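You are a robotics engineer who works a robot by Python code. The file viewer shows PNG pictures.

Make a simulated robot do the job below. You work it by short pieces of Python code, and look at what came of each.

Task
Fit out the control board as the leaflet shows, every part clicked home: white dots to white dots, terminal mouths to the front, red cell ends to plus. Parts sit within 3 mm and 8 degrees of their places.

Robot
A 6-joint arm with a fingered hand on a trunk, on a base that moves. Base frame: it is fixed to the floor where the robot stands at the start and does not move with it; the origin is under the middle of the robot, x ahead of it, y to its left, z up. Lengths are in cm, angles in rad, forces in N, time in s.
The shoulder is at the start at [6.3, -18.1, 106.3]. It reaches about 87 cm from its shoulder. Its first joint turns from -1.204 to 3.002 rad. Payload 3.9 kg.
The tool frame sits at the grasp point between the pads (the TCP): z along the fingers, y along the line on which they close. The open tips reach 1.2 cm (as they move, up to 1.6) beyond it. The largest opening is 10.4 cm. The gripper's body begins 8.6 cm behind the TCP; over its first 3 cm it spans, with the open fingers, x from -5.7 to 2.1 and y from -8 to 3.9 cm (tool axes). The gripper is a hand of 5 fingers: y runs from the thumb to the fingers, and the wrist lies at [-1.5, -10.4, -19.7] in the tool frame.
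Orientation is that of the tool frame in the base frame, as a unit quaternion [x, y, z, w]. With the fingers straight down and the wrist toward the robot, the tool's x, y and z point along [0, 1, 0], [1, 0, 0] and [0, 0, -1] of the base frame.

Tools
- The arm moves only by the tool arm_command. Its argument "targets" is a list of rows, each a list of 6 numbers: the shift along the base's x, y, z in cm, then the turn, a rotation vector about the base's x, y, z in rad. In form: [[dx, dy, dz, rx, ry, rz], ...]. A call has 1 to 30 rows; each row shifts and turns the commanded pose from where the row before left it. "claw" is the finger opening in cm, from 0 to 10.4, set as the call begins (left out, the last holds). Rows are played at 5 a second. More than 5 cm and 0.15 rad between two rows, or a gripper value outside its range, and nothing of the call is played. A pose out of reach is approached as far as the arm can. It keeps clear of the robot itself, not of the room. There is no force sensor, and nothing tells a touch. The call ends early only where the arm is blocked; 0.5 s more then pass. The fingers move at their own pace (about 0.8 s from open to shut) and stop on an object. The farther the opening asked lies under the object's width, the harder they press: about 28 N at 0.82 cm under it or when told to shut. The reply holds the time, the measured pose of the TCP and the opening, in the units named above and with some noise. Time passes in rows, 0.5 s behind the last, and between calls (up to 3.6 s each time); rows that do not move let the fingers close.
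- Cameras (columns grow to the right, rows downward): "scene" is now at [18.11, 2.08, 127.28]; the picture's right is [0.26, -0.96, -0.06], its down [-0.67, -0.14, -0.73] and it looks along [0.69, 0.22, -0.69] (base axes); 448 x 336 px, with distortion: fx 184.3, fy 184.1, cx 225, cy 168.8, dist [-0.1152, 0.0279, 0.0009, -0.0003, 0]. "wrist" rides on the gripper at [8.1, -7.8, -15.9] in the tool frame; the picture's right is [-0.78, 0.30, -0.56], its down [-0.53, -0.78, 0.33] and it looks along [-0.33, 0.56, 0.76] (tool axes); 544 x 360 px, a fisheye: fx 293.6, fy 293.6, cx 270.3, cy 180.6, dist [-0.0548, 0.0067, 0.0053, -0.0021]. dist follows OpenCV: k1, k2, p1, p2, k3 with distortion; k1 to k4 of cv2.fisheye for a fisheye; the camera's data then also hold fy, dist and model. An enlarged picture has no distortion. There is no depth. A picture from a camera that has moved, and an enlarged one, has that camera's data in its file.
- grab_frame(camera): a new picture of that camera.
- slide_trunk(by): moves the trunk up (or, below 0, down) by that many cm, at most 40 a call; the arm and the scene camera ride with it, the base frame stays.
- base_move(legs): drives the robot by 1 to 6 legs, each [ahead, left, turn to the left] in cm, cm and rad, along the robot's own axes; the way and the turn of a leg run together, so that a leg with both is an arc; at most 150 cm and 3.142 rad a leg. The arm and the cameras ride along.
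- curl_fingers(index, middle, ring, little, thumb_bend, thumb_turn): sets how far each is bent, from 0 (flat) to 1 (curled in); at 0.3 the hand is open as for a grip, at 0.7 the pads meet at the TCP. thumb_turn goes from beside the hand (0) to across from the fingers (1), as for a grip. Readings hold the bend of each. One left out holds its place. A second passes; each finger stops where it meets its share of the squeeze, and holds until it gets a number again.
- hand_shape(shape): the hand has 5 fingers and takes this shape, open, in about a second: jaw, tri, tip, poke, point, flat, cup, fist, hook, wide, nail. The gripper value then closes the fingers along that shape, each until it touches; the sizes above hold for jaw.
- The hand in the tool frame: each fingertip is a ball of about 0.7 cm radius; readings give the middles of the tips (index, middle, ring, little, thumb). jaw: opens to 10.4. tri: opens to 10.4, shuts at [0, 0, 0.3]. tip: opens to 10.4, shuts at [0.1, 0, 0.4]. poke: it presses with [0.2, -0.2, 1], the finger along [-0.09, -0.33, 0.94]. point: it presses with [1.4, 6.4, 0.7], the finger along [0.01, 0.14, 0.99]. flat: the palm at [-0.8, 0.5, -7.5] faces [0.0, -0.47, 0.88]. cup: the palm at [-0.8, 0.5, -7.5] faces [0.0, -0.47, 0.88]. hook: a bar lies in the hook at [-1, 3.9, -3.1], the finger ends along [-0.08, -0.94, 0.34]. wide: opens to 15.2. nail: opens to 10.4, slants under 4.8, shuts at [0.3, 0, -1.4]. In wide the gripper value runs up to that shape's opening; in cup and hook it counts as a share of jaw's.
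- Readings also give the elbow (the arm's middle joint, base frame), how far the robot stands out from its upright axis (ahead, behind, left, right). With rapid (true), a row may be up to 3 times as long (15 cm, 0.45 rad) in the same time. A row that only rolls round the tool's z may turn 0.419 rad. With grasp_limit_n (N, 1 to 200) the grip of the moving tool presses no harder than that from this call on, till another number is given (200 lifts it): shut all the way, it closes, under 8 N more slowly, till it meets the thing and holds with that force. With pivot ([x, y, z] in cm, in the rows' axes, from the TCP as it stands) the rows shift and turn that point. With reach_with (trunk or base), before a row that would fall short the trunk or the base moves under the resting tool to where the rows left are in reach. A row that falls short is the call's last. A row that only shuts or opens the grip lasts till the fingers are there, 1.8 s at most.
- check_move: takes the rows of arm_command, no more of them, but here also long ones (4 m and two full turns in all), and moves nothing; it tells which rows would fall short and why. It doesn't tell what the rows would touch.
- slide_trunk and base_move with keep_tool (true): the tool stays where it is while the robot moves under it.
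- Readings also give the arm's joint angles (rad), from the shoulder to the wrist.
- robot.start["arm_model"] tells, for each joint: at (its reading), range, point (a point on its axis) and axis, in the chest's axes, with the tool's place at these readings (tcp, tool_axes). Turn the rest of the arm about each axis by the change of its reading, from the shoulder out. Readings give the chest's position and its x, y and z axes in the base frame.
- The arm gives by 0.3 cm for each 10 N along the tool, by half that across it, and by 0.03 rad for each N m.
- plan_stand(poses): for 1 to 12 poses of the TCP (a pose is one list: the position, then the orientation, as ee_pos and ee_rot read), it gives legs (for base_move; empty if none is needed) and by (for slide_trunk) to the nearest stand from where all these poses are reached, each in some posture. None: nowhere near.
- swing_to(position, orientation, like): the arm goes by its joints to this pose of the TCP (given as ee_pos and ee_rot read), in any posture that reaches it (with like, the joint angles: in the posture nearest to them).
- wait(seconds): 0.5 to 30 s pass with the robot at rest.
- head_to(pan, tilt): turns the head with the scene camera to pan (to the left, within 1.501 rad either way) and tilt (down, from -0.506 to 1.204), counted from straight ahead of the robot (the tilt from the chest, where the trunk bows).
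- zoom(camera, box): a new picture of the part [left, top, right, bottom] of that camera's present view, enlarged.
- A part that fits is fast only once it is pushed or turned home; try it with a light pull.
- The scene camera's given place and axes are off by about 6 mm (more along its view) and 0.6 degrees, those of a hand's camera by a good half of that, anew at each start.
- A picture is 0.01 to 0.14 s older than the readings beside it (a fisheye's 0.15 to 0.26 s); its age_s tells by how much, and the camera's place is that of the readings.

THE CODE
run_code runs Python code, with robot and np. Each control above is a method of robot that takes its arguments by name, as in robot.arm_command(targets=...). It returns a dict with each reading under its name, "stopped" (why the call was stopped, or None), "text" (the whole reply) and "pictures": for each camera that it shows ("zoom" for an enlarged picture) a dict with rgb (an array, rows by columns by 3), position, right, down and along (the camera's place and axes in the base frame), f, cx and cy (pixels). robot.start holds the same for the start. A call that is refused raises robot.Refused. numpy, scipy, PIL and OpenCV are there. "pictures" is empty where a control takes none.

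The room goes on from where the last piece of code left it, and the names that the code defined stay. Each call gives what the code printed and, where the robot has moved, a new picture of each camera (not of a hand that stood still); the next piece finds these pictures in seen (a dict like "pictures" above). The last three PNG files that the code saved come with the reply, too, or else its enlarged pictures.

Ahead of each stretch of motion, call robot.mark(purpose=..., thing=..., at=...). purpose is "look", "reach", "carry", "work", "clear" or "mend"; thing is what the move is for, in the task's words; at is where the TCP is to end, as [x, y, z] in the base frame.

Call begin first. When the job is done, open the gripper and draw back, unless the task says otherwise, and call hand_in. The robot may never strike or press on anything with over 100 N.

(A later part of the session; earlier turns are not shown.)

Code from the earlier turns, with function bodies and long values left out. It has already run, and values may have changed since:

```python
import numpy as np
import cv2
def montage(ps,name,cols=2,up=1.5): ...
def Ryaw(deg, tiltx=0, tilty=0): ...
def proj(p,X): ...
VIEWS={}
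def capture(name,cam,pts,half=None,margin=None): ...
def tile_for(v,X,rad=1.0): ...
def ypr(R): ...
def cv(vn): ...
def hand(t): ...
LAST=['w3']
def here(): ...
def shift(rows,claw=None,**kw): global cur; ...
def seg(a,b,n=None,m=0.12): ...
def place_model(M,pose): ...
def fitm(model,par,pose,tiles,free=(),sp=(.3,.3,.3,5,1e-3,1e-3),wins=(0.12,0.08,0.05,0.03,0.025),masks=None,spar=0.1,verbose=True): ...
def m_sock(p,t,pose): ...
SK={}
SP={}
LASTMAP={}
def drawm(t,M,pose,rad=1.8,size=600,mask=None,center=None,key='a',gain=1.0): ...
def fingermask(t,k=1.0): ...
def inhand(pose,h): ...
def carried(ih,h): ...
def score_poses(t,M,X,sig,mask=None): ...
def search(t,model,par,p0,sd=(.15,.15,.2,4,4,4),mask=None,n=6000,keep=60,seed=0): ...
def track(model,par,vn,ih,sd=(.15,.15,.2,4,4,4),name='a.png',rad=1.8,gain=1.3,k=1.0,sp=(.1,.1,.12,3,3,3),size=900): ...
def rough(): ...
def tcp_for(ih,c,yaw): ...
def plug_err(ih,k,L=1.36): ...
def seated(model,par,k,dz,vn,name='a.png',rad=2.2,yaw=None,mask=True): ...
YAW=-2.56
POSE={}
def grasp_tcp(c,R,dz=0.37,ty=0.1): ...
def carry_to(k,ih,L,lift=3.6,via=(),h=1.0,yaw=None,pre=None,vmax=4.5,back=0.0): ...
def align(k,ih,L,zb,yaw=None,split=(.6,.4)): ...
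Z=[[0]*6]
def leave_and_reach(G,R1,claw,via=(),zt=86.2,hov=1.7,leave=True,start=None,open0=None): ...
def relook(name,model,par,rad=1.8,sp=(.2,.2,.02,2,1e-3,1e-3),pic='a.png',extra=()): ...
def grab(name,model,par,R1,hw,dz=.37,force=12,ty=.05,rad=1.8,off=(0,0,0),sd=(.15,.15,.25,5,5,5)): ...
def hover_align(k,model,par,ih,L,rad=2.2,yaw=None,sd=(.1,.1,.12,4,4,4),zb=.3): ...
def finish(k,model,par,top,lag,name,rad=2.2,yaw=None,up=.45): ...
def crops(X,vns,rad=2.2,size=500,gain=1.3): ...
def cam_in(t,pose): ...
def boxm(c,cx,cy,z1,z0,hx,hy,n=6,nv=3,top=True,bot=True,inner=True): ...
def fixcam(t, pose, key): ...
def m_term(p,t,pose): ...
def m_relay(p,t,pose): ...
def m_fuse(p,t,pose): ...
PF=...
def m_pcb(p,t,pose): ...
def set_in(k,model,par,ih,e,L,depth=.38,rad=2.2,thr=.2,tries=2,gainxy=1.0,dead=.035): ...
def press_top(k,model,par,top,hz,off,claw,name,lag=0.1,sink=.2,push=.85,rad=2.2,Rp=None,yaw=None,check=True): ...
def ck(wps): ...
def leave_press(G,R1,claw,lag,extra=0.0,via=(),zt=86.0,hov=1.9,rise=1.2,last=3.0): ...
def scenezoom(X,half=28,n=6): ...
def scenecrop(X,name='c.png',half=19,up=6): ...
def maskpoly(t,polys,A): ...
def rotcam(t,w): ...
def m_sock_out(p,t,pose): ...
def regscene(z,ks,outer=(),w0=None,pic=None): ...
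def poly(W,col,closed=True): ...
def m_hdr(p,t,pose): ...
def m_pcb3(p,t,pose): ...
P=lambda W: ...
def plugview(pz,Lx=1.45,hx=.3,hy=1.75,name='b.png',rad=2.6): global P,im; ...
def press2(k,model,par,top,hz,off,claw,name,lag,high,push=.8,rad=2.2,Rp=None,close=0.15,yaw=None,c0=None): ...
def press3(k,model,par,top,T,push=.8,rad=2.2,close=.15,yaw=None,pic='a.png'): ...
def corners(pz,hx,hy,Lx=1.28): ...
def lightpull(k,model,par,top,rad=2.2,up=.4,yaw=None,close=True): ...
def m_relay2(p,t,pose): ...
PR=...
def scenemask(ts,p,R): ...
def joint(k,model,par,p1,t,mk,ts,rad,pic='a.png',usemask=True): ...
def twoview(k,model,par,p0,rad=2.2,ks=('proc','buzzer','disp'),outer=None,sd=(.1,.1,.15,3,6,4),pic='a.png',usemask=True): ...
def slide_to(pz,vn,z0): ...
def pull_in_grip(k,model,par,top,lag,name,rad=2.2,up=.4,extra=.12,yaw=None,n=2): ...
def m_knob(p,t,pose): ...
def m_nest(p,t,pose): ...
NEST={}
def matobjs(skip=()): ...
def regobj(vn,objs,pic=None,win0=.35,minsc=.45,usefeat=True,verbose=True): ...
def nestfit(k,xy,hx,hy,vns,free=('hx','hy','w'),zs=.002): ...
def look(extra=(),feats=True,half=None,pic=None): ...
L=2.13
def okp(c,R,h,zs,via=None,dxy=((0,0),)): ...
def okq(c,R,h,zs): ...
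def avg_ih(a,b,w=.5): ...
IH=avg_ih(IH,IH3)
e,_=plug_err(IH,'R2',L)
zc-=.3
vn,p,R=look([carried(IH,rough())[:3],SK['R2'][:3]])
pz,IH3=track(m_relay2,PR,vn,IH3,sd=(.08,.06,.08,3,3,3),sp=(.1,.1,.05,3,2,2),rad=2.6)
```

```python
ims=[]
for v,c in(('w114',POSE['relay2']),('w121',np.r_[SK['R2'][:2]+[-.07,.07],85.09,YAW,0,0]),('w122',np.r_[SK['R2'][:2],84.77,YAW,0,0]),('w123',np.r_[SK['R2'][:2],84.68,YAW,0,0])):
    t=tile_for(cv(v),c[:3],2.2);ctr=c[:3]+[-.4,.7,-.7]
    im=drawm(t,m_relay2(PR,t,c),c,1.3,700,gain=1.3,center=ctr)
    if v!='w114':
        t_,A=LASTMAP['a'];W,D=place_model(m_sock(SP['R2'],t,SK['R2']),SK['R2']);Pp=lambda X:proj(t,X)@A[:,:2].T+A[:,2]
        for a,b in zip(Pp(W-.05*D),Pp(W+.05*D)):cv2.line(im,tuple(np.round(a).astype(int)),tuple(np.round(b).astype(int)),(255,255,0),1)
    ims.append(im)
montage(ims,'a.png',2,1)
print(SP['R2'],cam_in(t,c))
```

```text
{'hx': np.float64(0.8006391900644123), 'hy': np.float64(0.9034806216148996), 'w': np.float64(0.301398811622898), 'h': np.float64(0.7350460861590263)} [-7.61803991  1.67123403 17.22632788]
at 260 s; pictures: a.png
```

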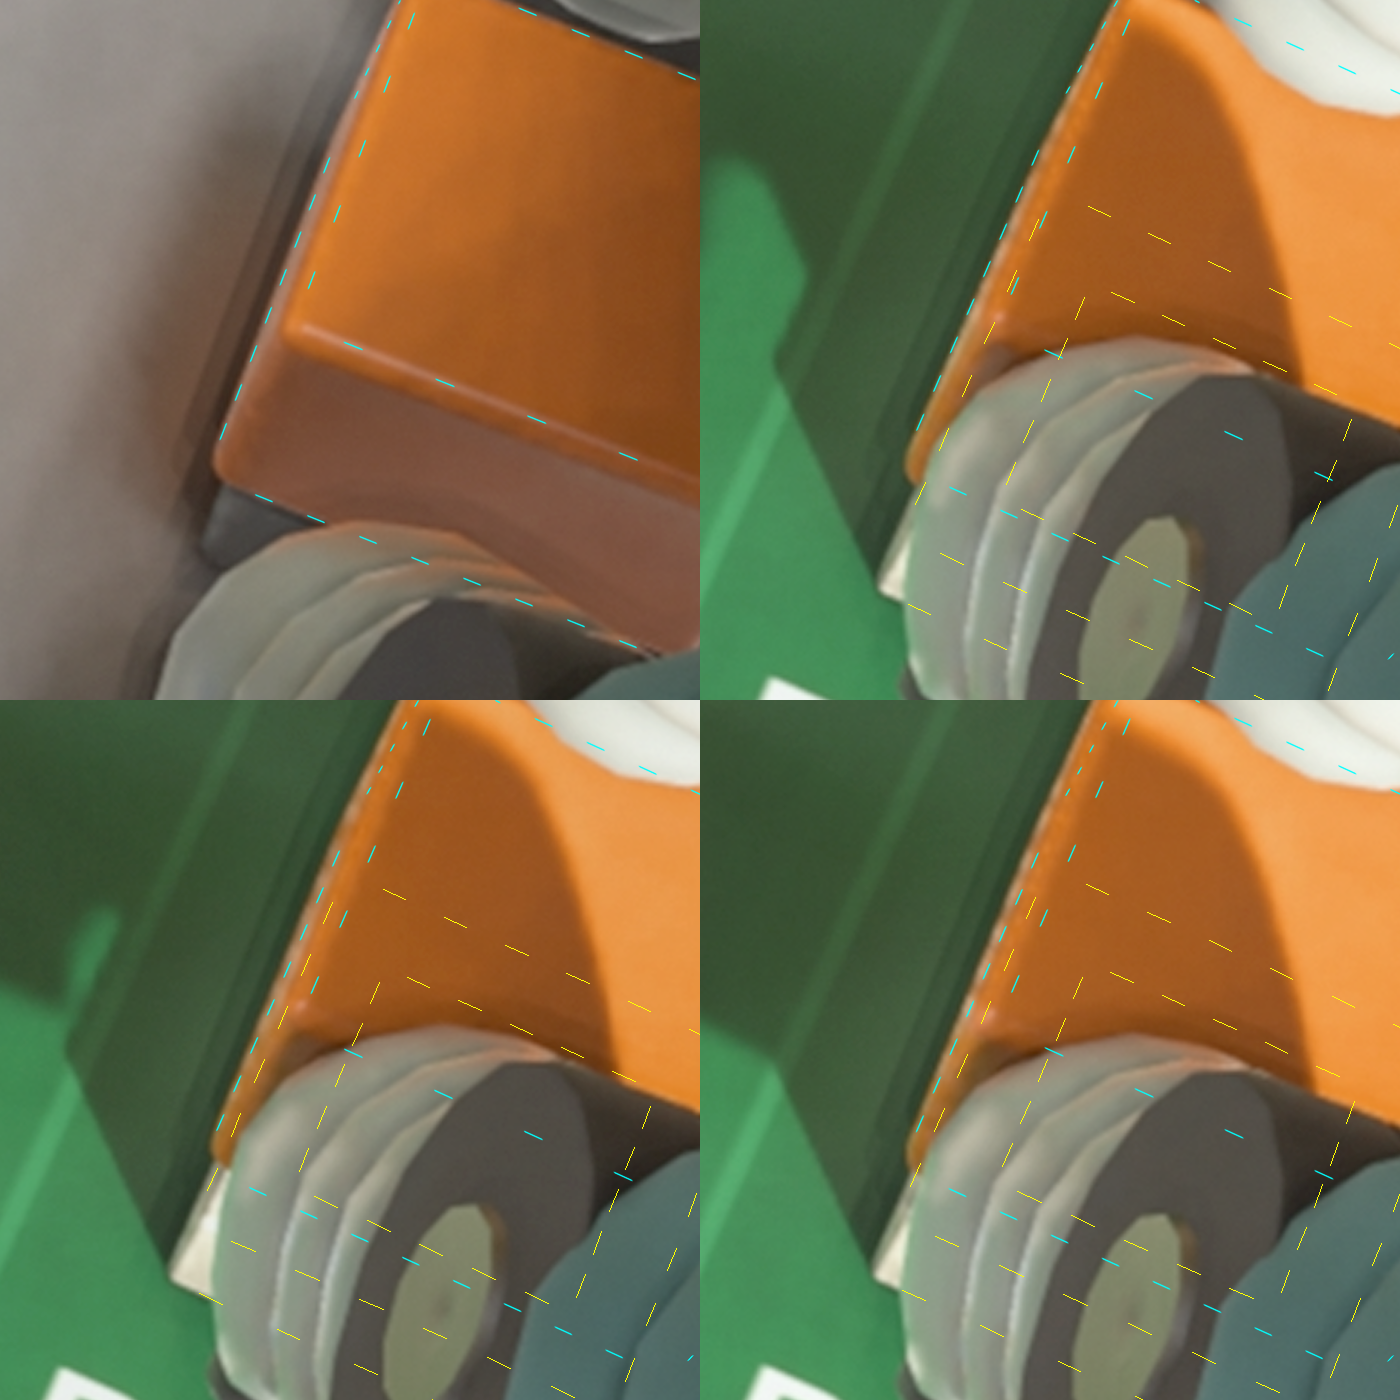

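```python
for v in('w105','w106','w107','w108','w109','w110','w111','w112','w114','w115','w118','w120','w121','w122','w123'):
    p,R=hand(cv(v)['full']);print(v,p.round(3),VIEWS[v]['ee'][0],ypr(R))
print(POSE['relay1'],SK['R1'],SK['R2'])
for v,z0 in(('w109',85.0),('w110',84.7),('w111',84.25)):
    p0=np.r_[SK['R1'][:2],z0,YAW,0,0];t=tile_for(cv(v),p0[:3],2.2)
    p1,sc=search(t,m_relay2,PR,p0,(.06,.06,.15,2,2,2),None,n=2500);pz,_=fitm(m_relay2,PR,p1,[t],sp=(.1,.1,.1,2,2,2),wins=(.04,.03,.025))
    print(v,'in hand',inhand(pz,hand(cv(v)['full']))[0].round(2))
print(inhand(POSE['relay1'],hand(cv('w106')['full']))[0])
```

```text
w105 [55.777 17.517 82.906] [55.43 17.74 83.02] [ 8.749e+01 -4.000e-02 -1.200e-01]
w106 [55.769 17.5   82.908] [55.42 17.72 83.01] [ 8.749e+01 -5.000e-02 -1.500e-01]
w107 [62.111 56.907 85.136] [61.97 57.09 85.29] [87.95  0.49  0.16]
w108 [62.279 57.053 84.755] [62.02 57.49 84.89] [87.11 -1.77  1.17]
w109 [62.279 57.053 84.755] [62.02 57.49 84.89] [87.11 -1.77  1.17]
w110 [62.261 57.009 84.42 ] [61.96 57.38 84.52] [87.09 -1.84  1.22]
w111 [62.249 57.019 83.849] [62.09 57.22 83.95] [87.11 -2.11  1.29]
w112 [62.136 57.012 84.114] [61.91 57.37 84.36] [87.13 -1.68  1.15]
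w114 [64.443 14.356 82.727] [64.41 14.61 82.89] [-2.34 -1.23 21.96]
w115 [64.455 14.339 82.738] [64.41 14.61 82.9 ] [-2.32 -1.25 21.94]
w118 [61.957 53.144 84.401] [61.75 53.45 84.44] [-4.3  -1.76 20.91]
w120 [61.896 53.145 84.5  ] [61.88 53.48 84.73] [-4.26 -1.82 20.9 ]
w121 [61.773 53.218 84.524] [61.69 53.42 84.7 ] [-0.7   1.2  20.36]
w122 [61.907 53.202 84.214] [61.87 53.4  84.31] [-0.34  0.99 20.55]
w123 [61.875 53.222 84.067] [61.8  53.39 84.25] [-0.28  0.74 20.61]
[ 5.56902661e+01  1.74246712e+01  8.31750554e+01 -2.64396071e+00
  1.89902808e-03 -1.28182194e-03] [ 6.20256883e+01  5.69851111e+01  8.26677177e+01 -2.54572129e+00
  5.73508447e-06 -1.63599417e-06] [ 6.18560324e+01  5.31985510e+01  8.26785721e+01 -2.57144362e+00
 -1.38501304e-06 -4.00077696e-06]
pose [62.058 57.031 85.124] [-4.6 -4.  -0. ] sd [0.016 0.014 0.029] [0.3 0.4 0.2] {} used 33/52 inl 0.73
w109 in hand [ 0.21 -0.02 -0.38]
pose [62.077 57.029 84.704] [-3.7  0.1  0.4] sd [0.015 0.015 0.028] [0.3 0.4 0.2] {} used 33/52 inl 0.85
w110 in hand [ 0.18  0.02 -0.29]
pose [62.079 57.032 84.198] [-3.4 -0.8  0.5] sd [0.014 0.013 0.026] [0.3 0.4 0.2] {} used 35/52 inl 0.89
w111 in hand [ 0.16  0.01 -0.35]
[ 0.07496753 -0.07909086 -0.26734287]
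at 260 s; pictures: none, as the robot has not moved
```

```python
shift([[-.03,0,-.2],[0,0,-.22]]+Z*2);zc-=.42
vn,p,R=look([carried(IH,rough())[:3],SK['R2'][:3]]);print('lag',p[2]-zc)
pz,IH3=track(m_relay2,PR,vn,IH3,sd=(.08,.06,.08,3,3,3),sp=(.1,.1,.05,3,2,2),rad=2.6);e2,_=plug_err(IH3,'R2',L)
```

```text
t 260.9 ee [61.85, 53.62, 84.08] [-0.47  0.74 21.03] w 1.03 tips [0.1, 1.17, 0.43] [0.05, -1.18, 0.21]
w124 n 10 rms 0.006 max 0.019 dv [-0.01 -0.04 -0.  ] [-0.2 -1.4 -0.2]
  map tcp [61.857 53.27  83.953] [-0.21  0.58 20.69]
lag 0.7838194839734172
  search [61.88 53.28 84.59  0.32 -1.05  0.14] 0.728
pose [61.889 53.272 84.585] [ 0.2 -1.  -0.4] sd [0.015 0.005 0.033] [0.2 0.2 0.7] {} used 30/52 inl 0.83
  in hand [ 0.225  0.026 -0.591] moved [-0.01   0.021 -0.024] [ 3.2 -0.7  0.6]
  plug bottom to socket top [-0.049 -0.036  0.223] yaw err -2.7 tilt [-1.  -0.4]
at 261 s; pictures: scene, wrist, a.png
```

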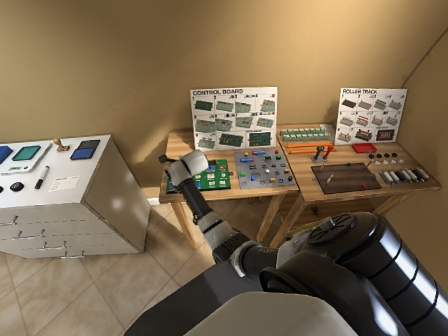

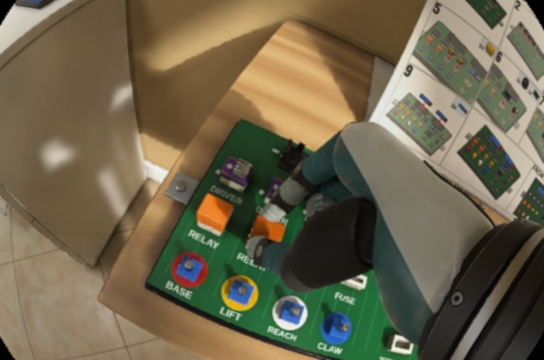

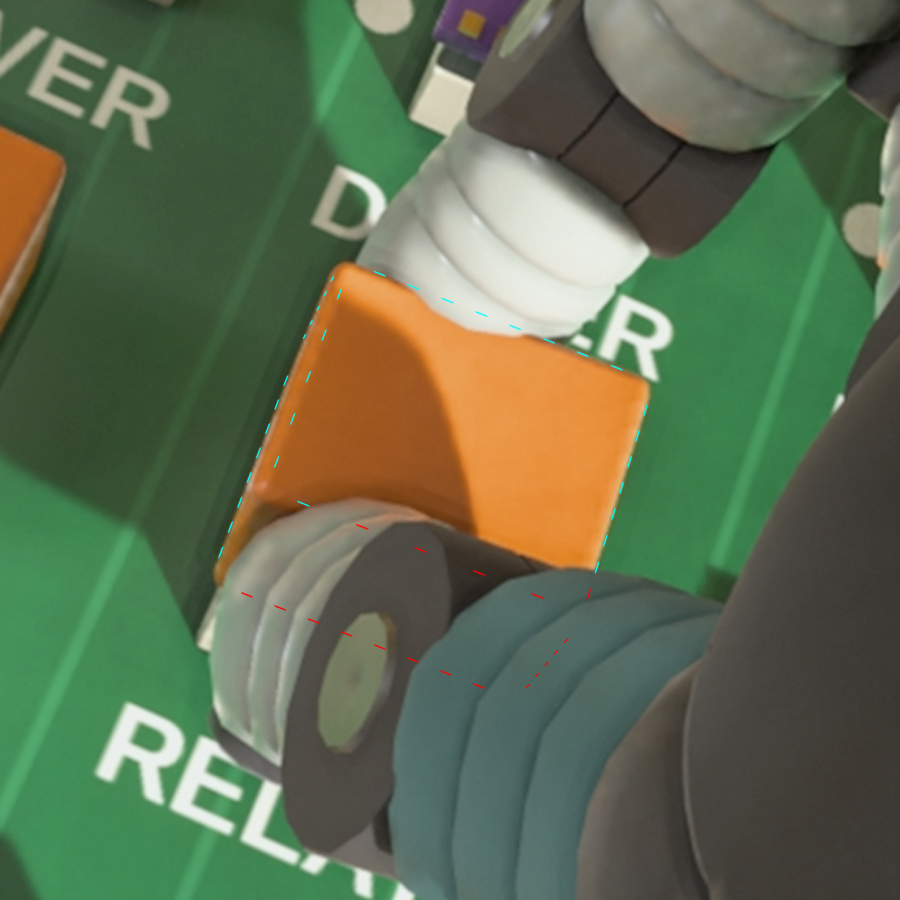

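```python
shift([[0,-.05,-.1,0,0,-.025],[0,0,-.2]]+Z*2);zc-=.3
vn,p,R=look([carried(IH,rough())[:3],SK['R2'][:3]]);print('lag',p[2]-zc)
pz,IH3=track(m_relay2,PR,vn,IH3,sd=(.08,.06,.08,3,3,3),sp=(.1,.1,.05,3,2,2),rad=2.6);e2,_=plug_err(IH3,'R2',L)
pz=seated(m_relay2,PR,'R2',1.6,vn,name='b.png')
```

```text
t 261.8 ee [61.78, 53.34, 83.7] [-1.87  0.31 21.04] w 1.03 tips [0.08, 1.08, 0.42] [0.1, -1.34, 0.17]
w125 n 9 rms 0.006 max 0.018 dv [ 0.    0.03 -0.14] [ 0.7 -2.9 -0.8]
  map tcp [61.847 53.185 83.668] [-1.71  0.21 20.8 ]
lag 0.7994752968912309
  search [61.89 53.18 84.3  -0.58  1.22  3.15] 0.746
pose [61.907 53.175 84.285] [-0.7  1.4  2.4] sd [0.014 0.005 0.03 ] [0.2 0.2 0.7] {} used 32/52 inl 0.94
  in hand [ 0.211  0.051 -0.58 ] moved [-0.014  0.025  0.011] [2.8 2.3 0.3]
  plug bottom to socket top [ 0.039 -0.028  0.521] yaw err -1.8 tilt [1.4 2.4]
pose [61.854 53.192 84.362] [-0.6  0.9  0.8] sd [0.005 0.003 0.015] [0.2 0.1 0.8] {} used 32/52 inl 0.78
  R2 top above socket 1.684  (score 0.73)
at 262 s; pictures: scene, wrist, a.png, b.png
```

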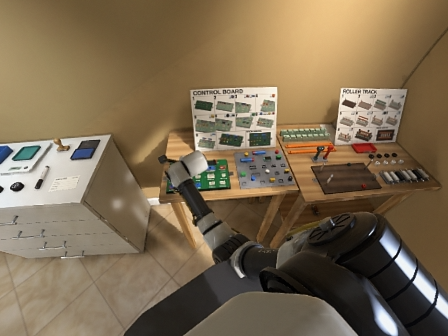

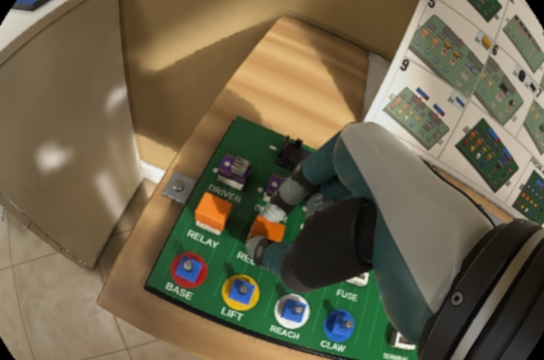

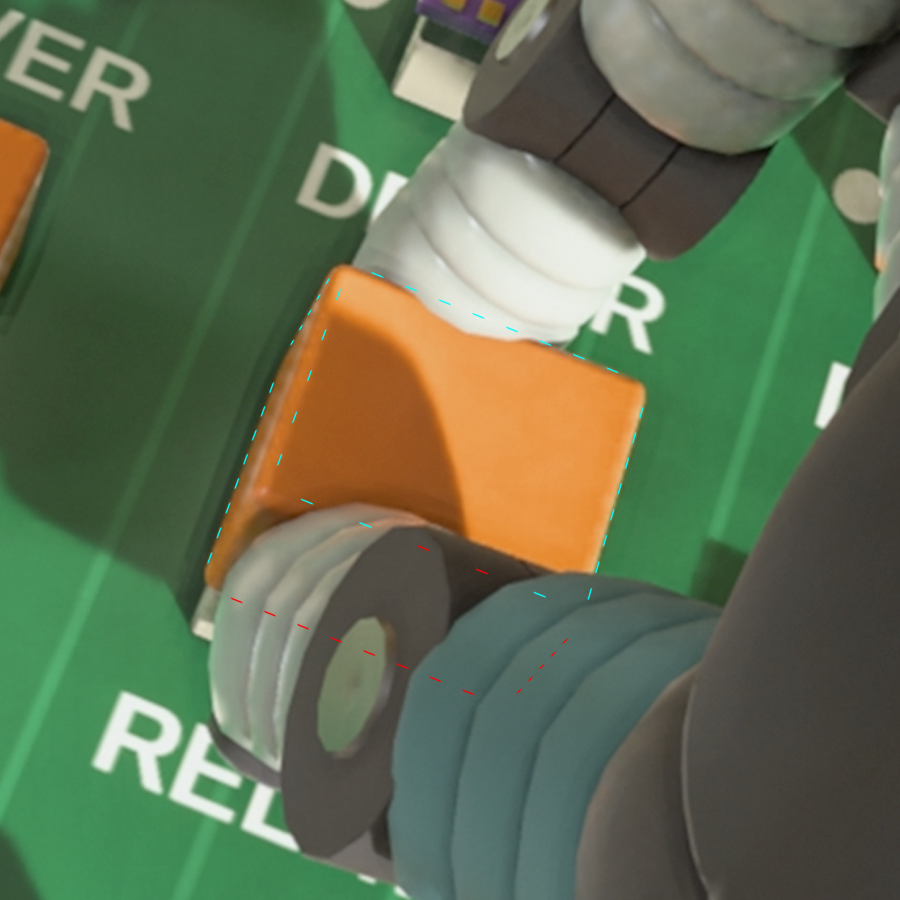

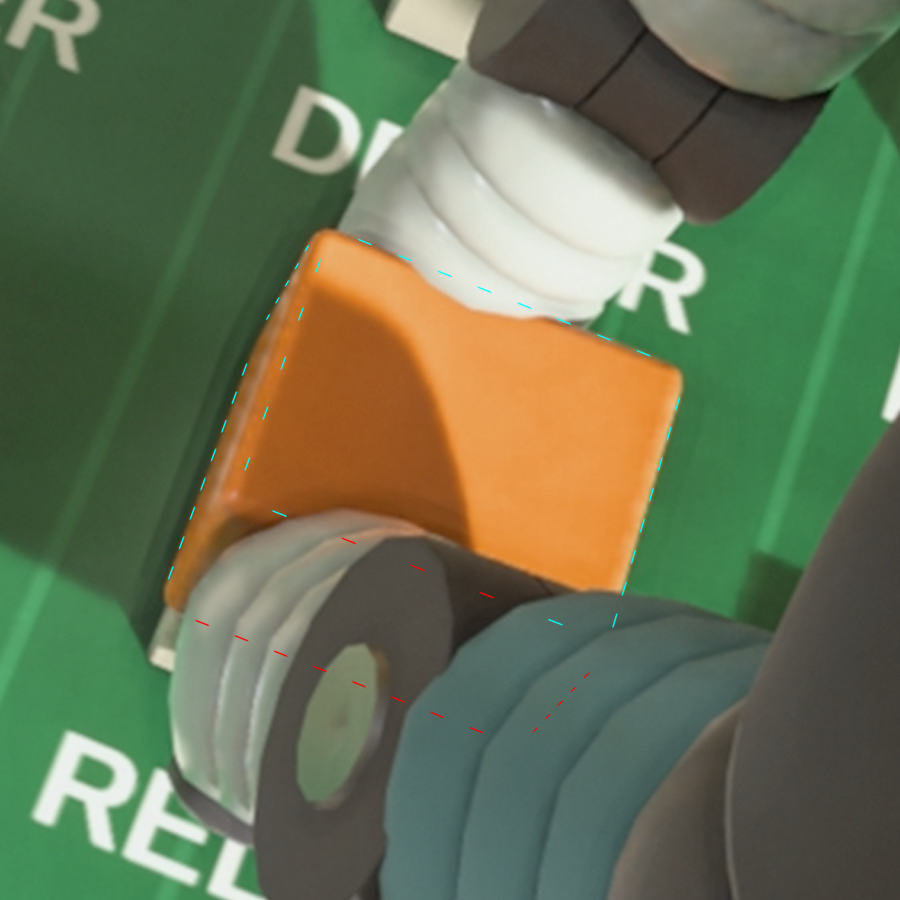

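```python
pz=pull_in_grip('R2',m_relay2,PR,1.55,.8,'second relay',extra=.2)
vn=LAST[0];p0=np.r_[SK['R1'][:2],84.22,YAW,0,0];capture(vn,'wrist',[p0[:3]],margin=2.2)
seated(m_relay2,PR,'R1',1.55,vn,name='b.png',mask=False)
```

```text
t 262.8 ee [61.75, 53.34, 83.72] [-2.06  0.44 20.88] w 1.02 tips [0.11, 1.22, 0.33] [0.1, -1.34, 0.17]
t 264.7 ee [61.72, 53.43, 84.11] [-2.07  0.94 20.71] w 1.3 tips [0.0, 1.34, 0.43] [0.05, -1.45, 0.32]
w126 n 9 rms 0.006 max 0.016 dv [ 0.06  0.11 -0.06] [ 0.7 -1.9  1.8]
  map tcp [61.702 53.13  83.948] [-1.85  0.67 20.32]
  hand rose 0.28
pose [61.858 53.197 84.21 ] [ 0.9  0.2 -0.8] sd [0.005 0.003 0.012] [0.2 0.2 0.3] {} used 36/52 inl 0.75
  R2 top above socket 1.532  (score 0.82)
pose [62.024 56.99  84.287] [-3.2 -0.5  0.2] sd [0.005 0.003 0.012] [0.2 0.2 0.2] {} used 47/52 inl 1.00
  R1 top above socket 1.619  (score 1.21)
at 265 s; pictures: scene, wrist, c.png, b.png
```

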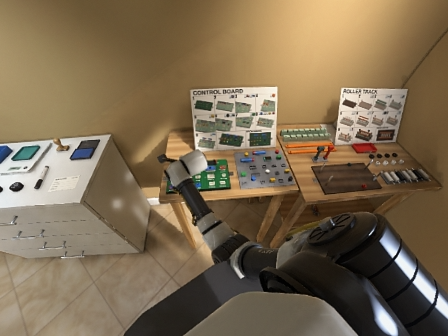

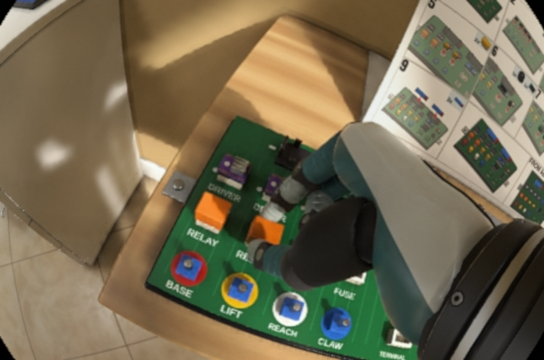

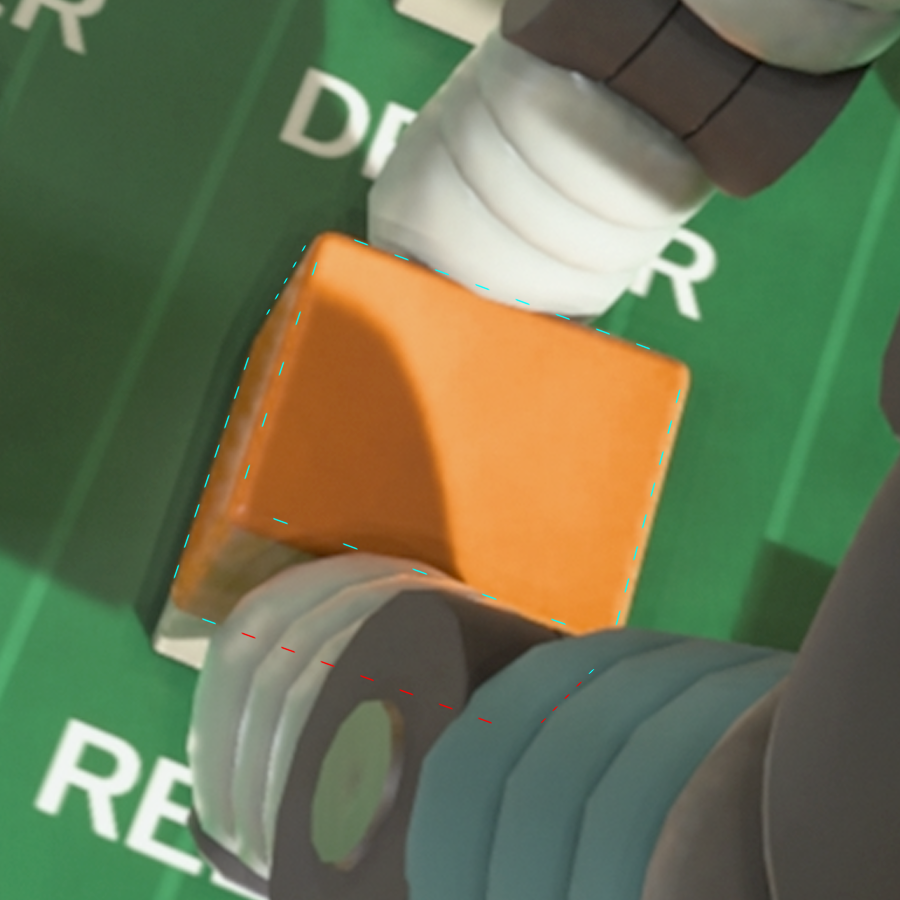

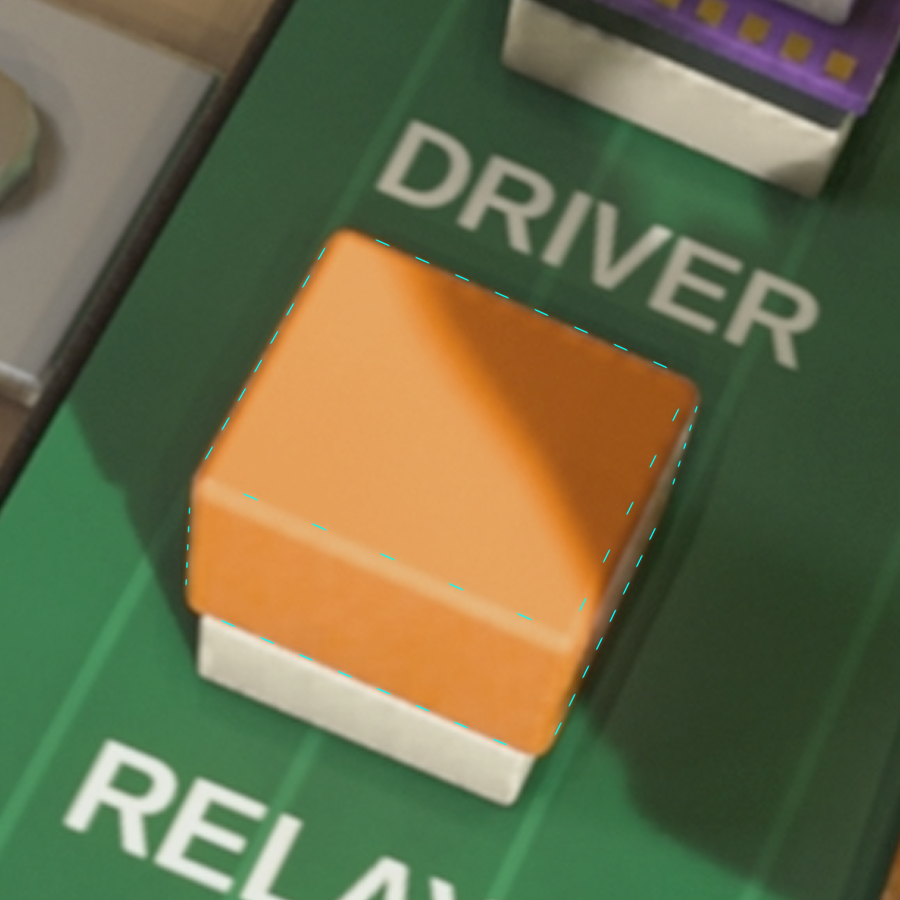

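```python
print(SP['F1'],SP['F2'])
R1=Ryaw(87.4);G=grasp_tcp(POSE['fuse2'][:3],R1,.42,.05);print(G)
robot.mark(purpose='reach',thing='first fuse',at=G.tolist())
leave_and_reach(G,R1,2.8,hov=1.9)
SKIP=set();vn,p,R=look([POSE['fuse2'][:3]],pic='b.png')
```

```text
{'hx': np.float64(0.48142412220383335), 'hy': np.float64(1.023309597018385), 'w': np.float64(0.30371858542846886), 'h': np.float64(0.7305906119151635)} {'hx': np.float64(0.4863939723152609), 'hy': np.float64(1.0249493029439047), 'w': np.float64(0.3105874164460366), 'h': np.float64(0.7230606968934571)}
[59.64326832  4.86847196 82.49537181]
t 270.0 ee [59.34, 4.84, 84.79] [8.702e+01 3.400e-01 1.000e-02] w 2.91 tips [0.03, 2.13, 0.38] [0.01, -2.08, 0.29]
  q [ 0.3   1.06  0.    0.94  1.64 -1.55 -1.62]
w127 dv [ 0.04  0.34 -0.02] [-2.2 -0.2  0.6] fuse1 0.01 fuse2 0.01 buzzer 0.02 term1 0.00 kwhite 0.01 kblue 0.01 kred 0.01 nlong 0.00 nA 0.00 nDi 0.00 nR1 0.00 nC 0.02 | tcp [59.71   4.738 84.596] [87.33 -0.17  0.2 ]
at 270 s; pictures: scene, wrist, b.png
```

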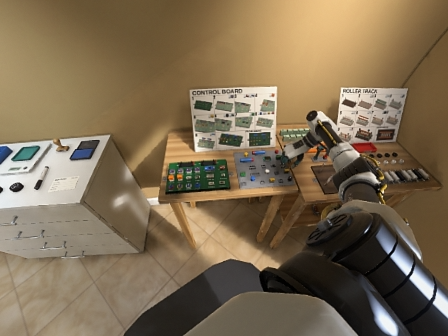

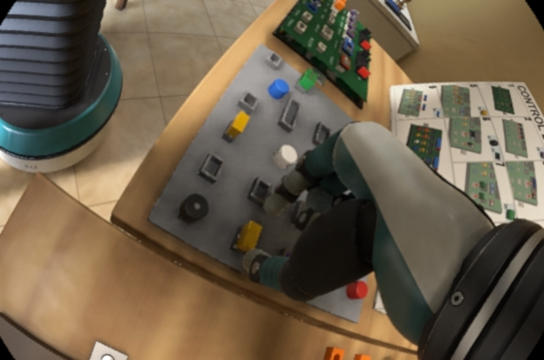

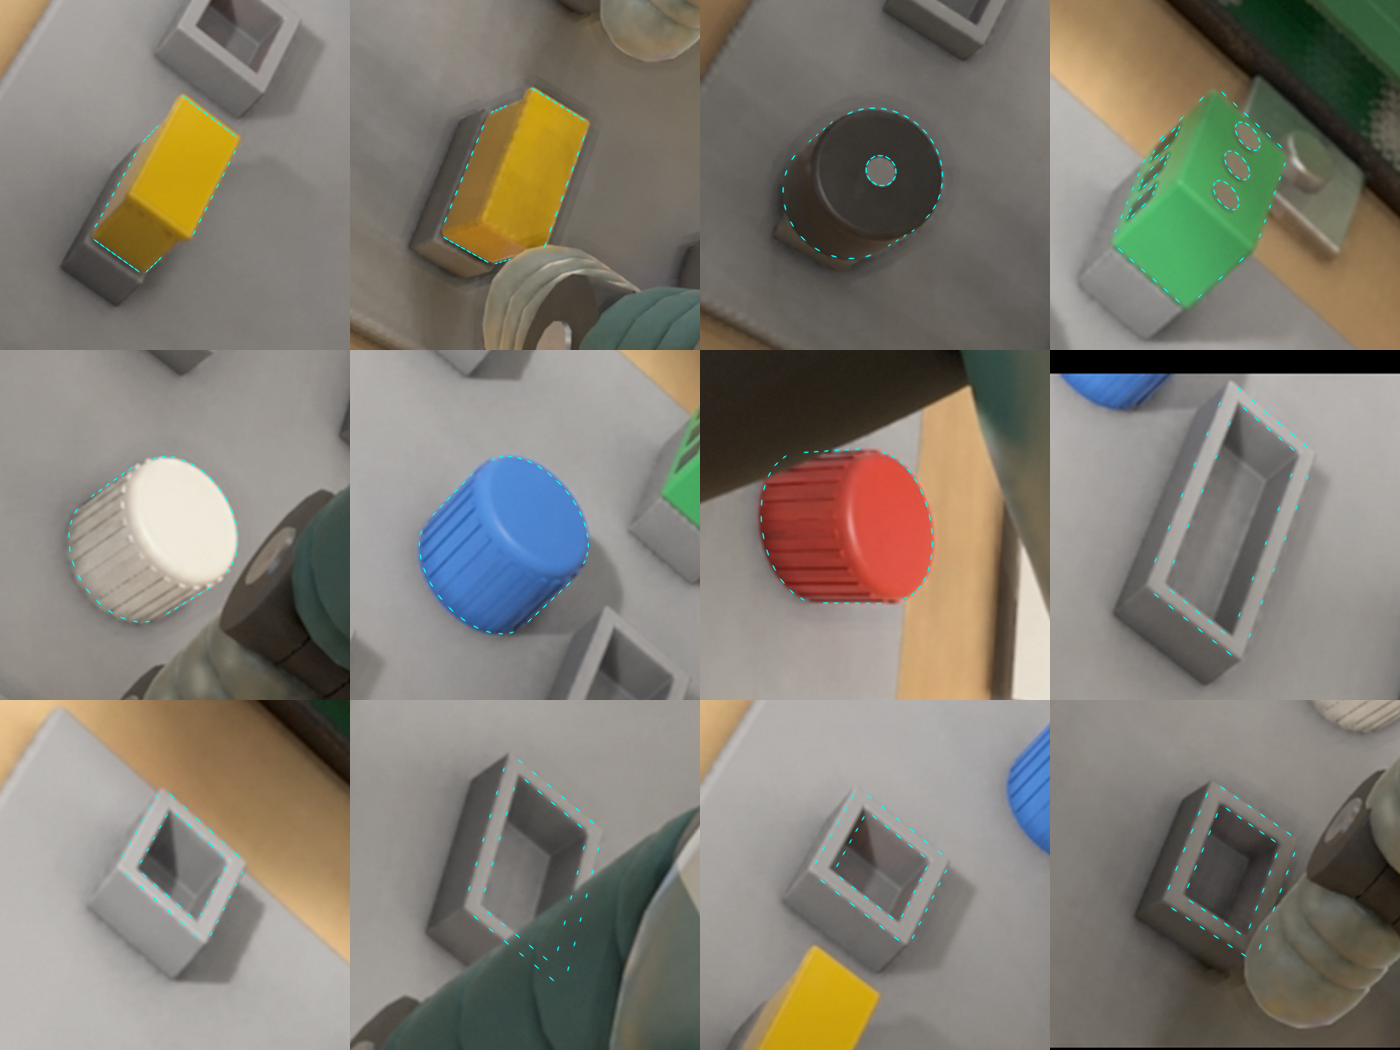

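```python
for k in('Di','R1','C'):
    pz,par=NEST[k];tl=[tile_for(cv(v),pz[:3],1.5) for v in('w113','w116','w127')]
    NEST[k]=fitm(m_nest,par,pz,tl,(),(.2,.2,.1,1,1e-3,1e-3),wins=(.1,.06,.04,.03))
regobj('w127',matobjs({'disp'}))
SKIP={'fuse2'};pz=relook('fuse2',m_fuse,PF,pic=None)
G=grasp_tcp(pz[:3],R1,.42,.03);robot.mark(purpose='reach',thing='first fuse',at=G.tolist())
IH=grab('fuse2',m_fuse,PF,R1,1.033,dz=.42,force=25,ty=.03,rad=2.0,sd=(.1,.1,.15,3,3,3))
z=scenecrop(pz[:3]-[0,0,.5],'c.png')
```

```text
pose [64.761 19.828 81.609] [-2.5 -0.   0. ] sd [0.003 0.002 0.006] [0.1 0.  0. ] {} used 118/132 inl 0.97
pose [55.684 17.401 81.604] [-2.1 -0.   0. ] sd [0.002 0.002 0.005] [0.2 0.  0. ] {} used 109/132 inl 0.83
pose [59.816  9.432 81.62 ] [-2.5 -0.  -0. ] sd [0.002 0.002 0.004] [0.2 0.  0. ] {} used 129/132 inl 0.87
w127 dv [ 0.04  0.33 -0.02] [-2.4 -0.4  0.6] fuse1 0.01 fuse2 0.01 buzzer 0.01 term1 0.00 kwhite 0.01 kblue 0.01 kred 0.01 nlong 0.01 nA 0.00 nDi 0.00 nR1 0.00 nC 0.01 | tcp [59.711  4.741 84.601] [87.33 -0.16  0.19]
w128 dv [ 0.05  0.32 -0.02] [-2.6 -0.7  0.5] fuse1 0.01 buzzer 0.01 term1 0.00 kwhite 0.01 kblue 0.01 kred 0.01 nlong 0.01 nA 0.00 nDi 0.00 nR1 0.00 nC 0.01 | tcp [59.713  4.746 84.603] [87.33 -0.16  0.17]
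pose [59.6    4.934 82.842] [-3.2  0.  -0. ] sd [0.008 0.008 0.017] [0.3 0.  0. ] {} used 40/40 inl 0.75
  moved [ 0.    0.01  0.03 -0.39] score 1.13
t 271.3 ee [59.24, 5.2, 82.67] [87.14  0.47 -0.33] w 2.91 tips [0.03, 2.13, 0.38] [0.01, -2.08, 0.29]
w129 dv [ 0.07  0.1  -0.16] [-3.2 -0.5 -1.5] fuse1 0.01 buzzer 0.01 term1 0.01 kwhite 0.01 kblue 0.02 kred 0.01 nlong 0.01 nA 0.01 nDi 0.00 nR1 0.01 nC 0.02 | tcp [59.611  4.913 82.514] [ 8.733e+01 -3.000e-02 -3.100e-01]
  part in tool [0.01 0.02 0.09] gap index 0.38 thumb 0.32
  off [-0.04  0.01 -0.01]
  still? score 0.99 best 1.11 shift [-0.01  0.01  0.    0.02 -0.74 -0.05]
t 272.4 ee [59.25, 5.24, 82.68] [87.14  0.47 -0.33] w 1.54 tips [0.12, 1.24, 0.41] [-0.01, -1.52, 0.21]
w130 dv [ 0.08  0.12 -0.21] [-3.7 -0.7 -2.4] fuse1 0.01 buzzer 0.01 term1 0.01 kwhite 0.01 kblue 0.02 kred 0.01 nlong 0.01 nA 0.01 nDi 0.00 nR1 0.01 nC 0.02 | tcp [59.612  4.927 82.549] [ 8.735e+01 -5.000e-02 -3.500e-01]
  search [59.58  4.86 82.86 -2.05 -1.46  0.82] 0.766
pose [59.561  4.831 82.93 ] [-2.3 -1.1  1.6] sd [0.045 0.043 0.072] [0.5 0.9 0.7] {} used 23/40 inl 1.00
  in hand [ 0.046 -0.1   -0.381] moved [ 0.035 -0.119 -0.053] [ 1.1  1.6 -0.9]
at 272 s; pictures: scene, wrist, a.png, c.png
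```

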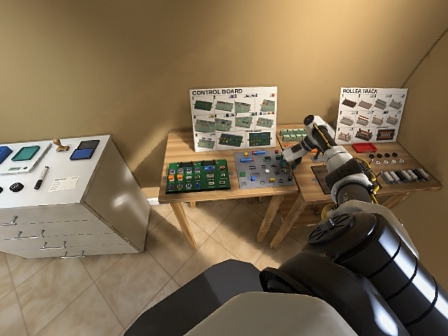

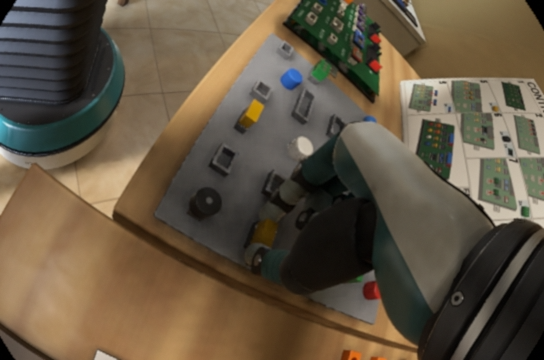

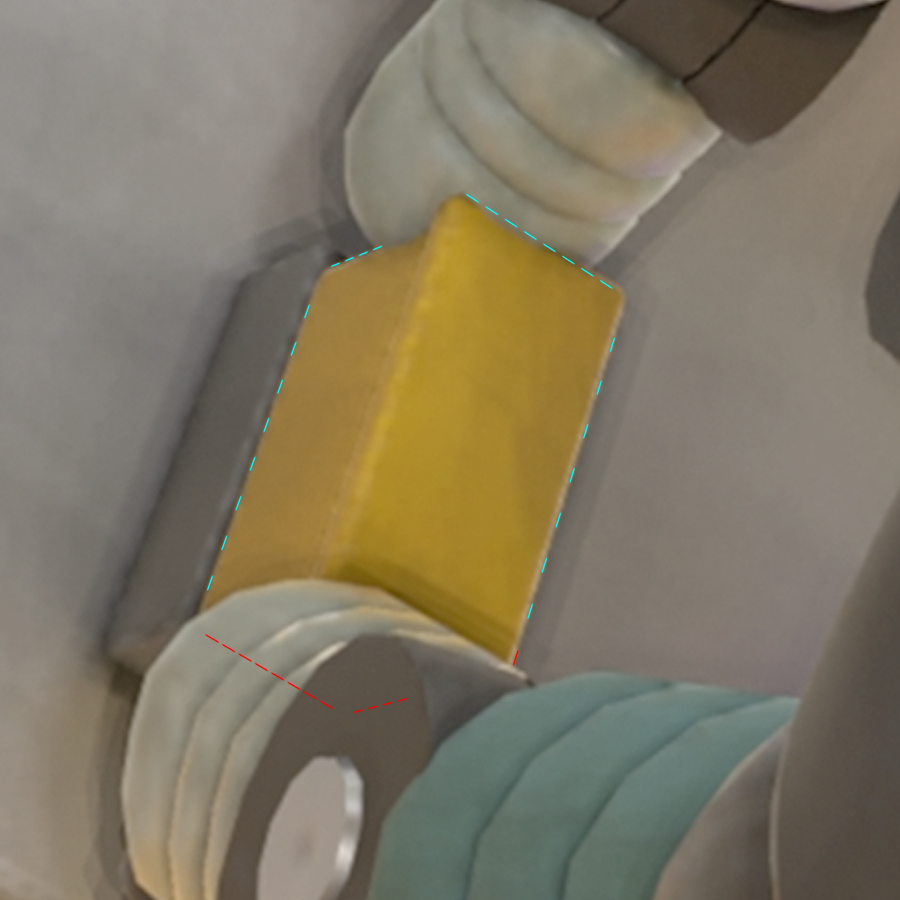

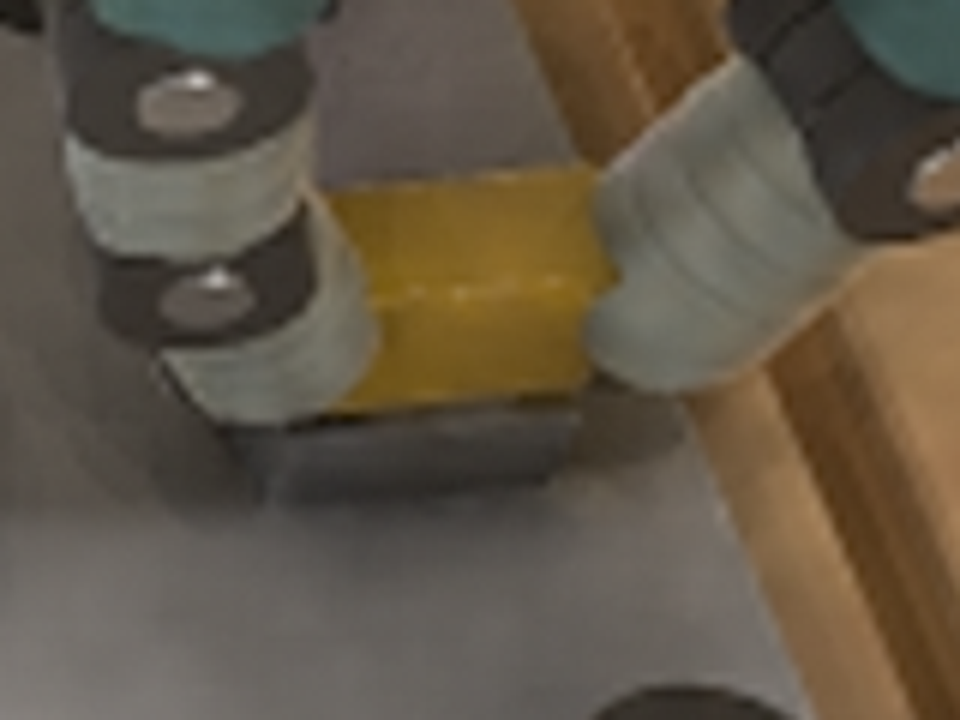

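```python
L=1.75;tp,tR=tcp_for(IH,SK['F2'][:3]+[0,0,L+.7],YAW)
robot.mark(purpose='carry',thing='first fuse',at=tp.tolist())
carry_to('F2',IH,L,lift=3.2,h=.7);SKIP=set()
vn,p,R=look([carried(IH,(tp,tR))[:3],SK['F2'][:3]])
pz,IH2=track(m_fuse,PF,vn,IH,sd=(.06,.06,.05,2,2,2),sp=(.1,.1,.05,3,2,2),rad=2.4);e,_=plug_err(IH2,'F2',L)
z=scenecrop(pz[:3]-[0,0,.8],'c.png')
```

```text
t 276.6 ee [61.23, 45.88, 84.89] [86.8  -1.29  1.11] w 1.27 tips [0.12, 1.24, 0.41] [0.1, -1.37, 0.2]
  q [ 0.53  0.25  0.    1.41  0.8  -1.56 -1.  ]
w131 n 13 rms 0.004 max 0.016 dv [ 0.08  0.06 -0.13] [-2.1 -1.5 -1.1]
  map tcp [61.57  45.852 84.807] [87.11 -1.79  1.2 ]
  search [61.54 45.71 85.21 -3.98 -1.35  2.2 ] 0.603
pose [61.558 45.729 85.211] [-3.1 -2.2  2.5] sd [0.029 0.026 0.042] [0.5 0.9 0.6] {} used 20/40 inl 0.95
  in hand [-0.006 -0.114 -0.407] moved [-0.053 -0.014 -0.025] [2.9 2.5 0.5]
  plug bottom to socket top [ 0.035 -0.045 -0.781] yaw err 0.5 tilt [-2.2  2.5]
at 277 s; pictures: scene, wrist, a.png, c.png
```

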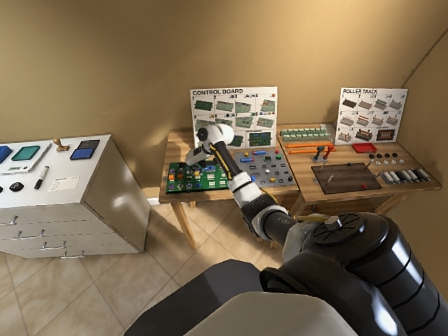

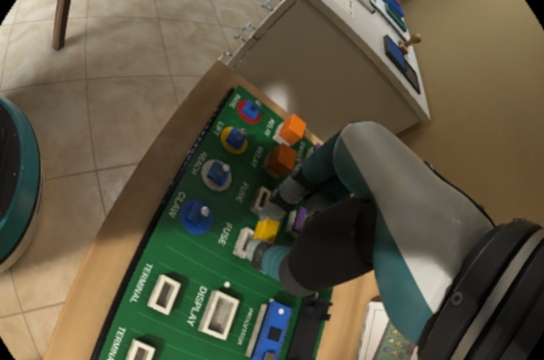

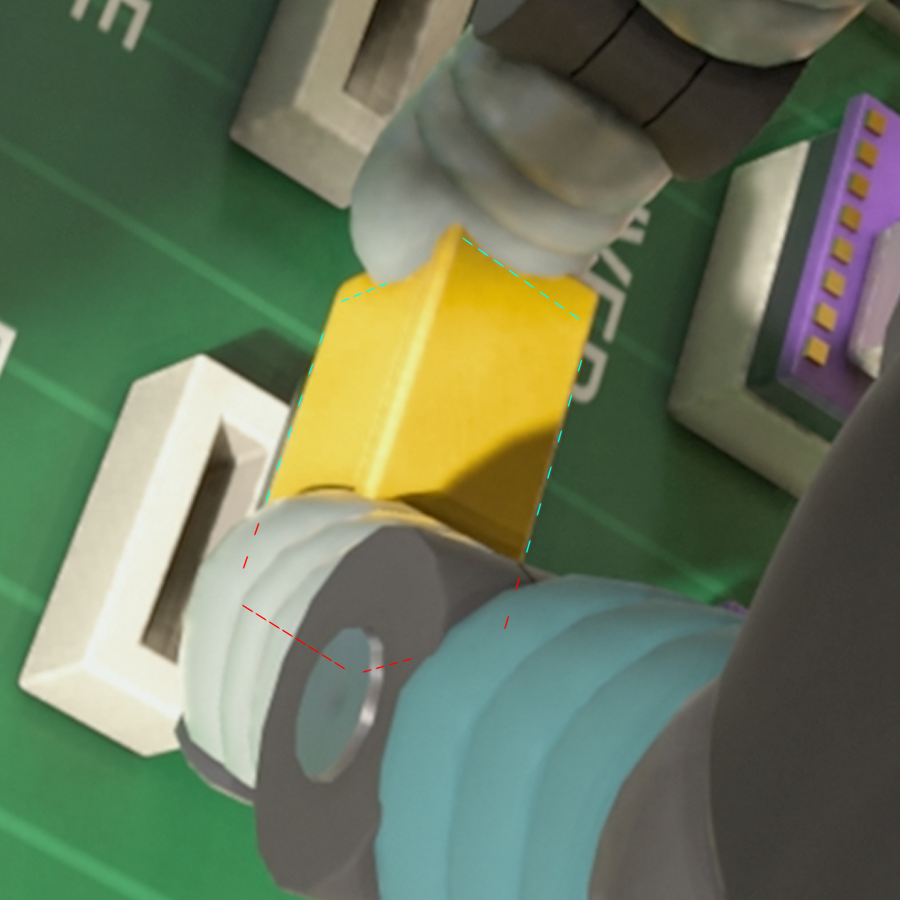

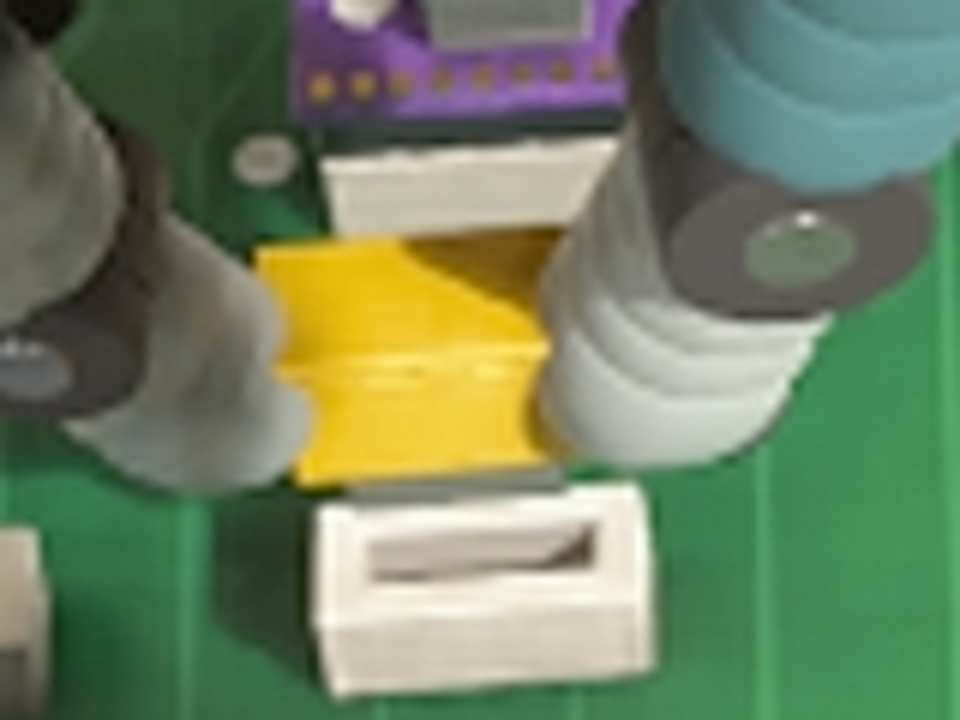

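```python
PF.update(px=.15,py=.69,L=1.75)
def m_fuse2(p,t,pose):
    c=fixcam(t,pose,'fuse');hx,hy,bx,by,h=p['hx'],p['hy'],p['bx'],p['by'],p['h'];o=[]
    sx=1 if c[0]>0 else -1;sy=1 if c[1]>0 else -1;far=np.linalg.norm(c)>30
    o+=seg((-sx*hx,-hy,0),(-sx*hx,hy,0),10,.06)+seg((sx*bx,-by,-h),(sx*bx,by,-h),10,.06)
    o+=seg((-sx*hx,-sy*hy,0),(-sx*(hx-.25),-sy*hy,0),4,.25)+seg((sx*bx,-sy*by,-h),(sx*bx,-sy*by,-h+.35),4,.25)
    if not far: o+=seg((sx*hx,-sy*hy,0),(sx*(hx-.2),-sy*hy,0),2,.3)
    if far:
        px,py,L=p['px'],p['py'],p['L'];o+=seg((sx*px,-py,-L),(sx*px,py,-L),8,.1)
        for s in(-1,1):o+=seg((sx*px,s*py,-L),(sx*px,s*py,-L+.2),3,.3)
    return o
def two(k,model,par,p0,ks,outer=(),rad=2.0,sd=(.08,.08,.1,2,3,3),free=(),newlook=True,smask=True,pic='a.png',sp=(.1,.1,.12,3,3,3)):
    global TS,TW
    if newlook: look([p0[:3],SK[k][:3]] if k in SK else [p0[:3]])
    vn=LAST[0];t=tile_for(cv(vn),p0[:3],rad);mk=fingermask(t)
    p1,sc=search(t,model,par,p0,sd,mk)
    z=scenezoom(p0[:3]-[0,0,1.2],22,4);ts,w=regscene(z,list(ks),list(outer),pic='b.png');TS=ts;TW=t
    sm=scenemask(ts,*here()) if smask else None
    d=p1[:3]-t['position'];d/=np.linalg.norm(d);ds=np.arange(-.3,.301,.02);X=np.array([p1+np.r_[d*s,0,0,0] for s in ds])
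    s2=score_poses(ts,model(par,ts,p1),X,.8,sm)-.3*ds**2;p1=X[s2.argmax()];print('  score %.2f depth shift %.2f'%(sc,ds[s2.argmax()]))
    p2,par2=fitm(model,par,p1,[t,ts],free,sp=sp,wins=(.06,.05,.04),masks=[mk,sm])
    montage([drawm(t,model(par2,t,p2),p2,rad,700,mask=mk,gain=1.2,center=p2[:3]-[0,0,.7]),drawm(ts,model(par2,ts,p2),p2,rad,700,gain=1.1,mask=sm,center=p2[:3]-[0,0,1])],pic,2,1);return p2,par2
p2,par2=two('F2',m_fuse2,PF,pz+[0,.1,0,0,0,0],('F2','F1','disp'),free=('px','py','L'),newlook=False,smask=False)
IH2=inhand(p2,here());print(IH2[0]);e,_=plug_err(IH2,'F2',L)
```

```text
scene reg [  2.72  -6.99 -11.28] n 156 inl 0.76
  score 1.00 depth shift 0.30
pose [61.604 46.061 85.144] [-6.6 -7.6  2.9] sd [0.013 0.017 0.019] [0.5 0.8 0.4] {'px': 0.113, 'py': 0.762, 'L': 1.81} used 68/72 inl 0.93
[-0.03382686  0.21835242 -0.3311012 ]
  plug bottom to socket top [ 0.001 -0.215 -0.728] yaw err 4.0 tilt [-7.6  2.9]
at 277 s; pictures: b.png, a.png
```

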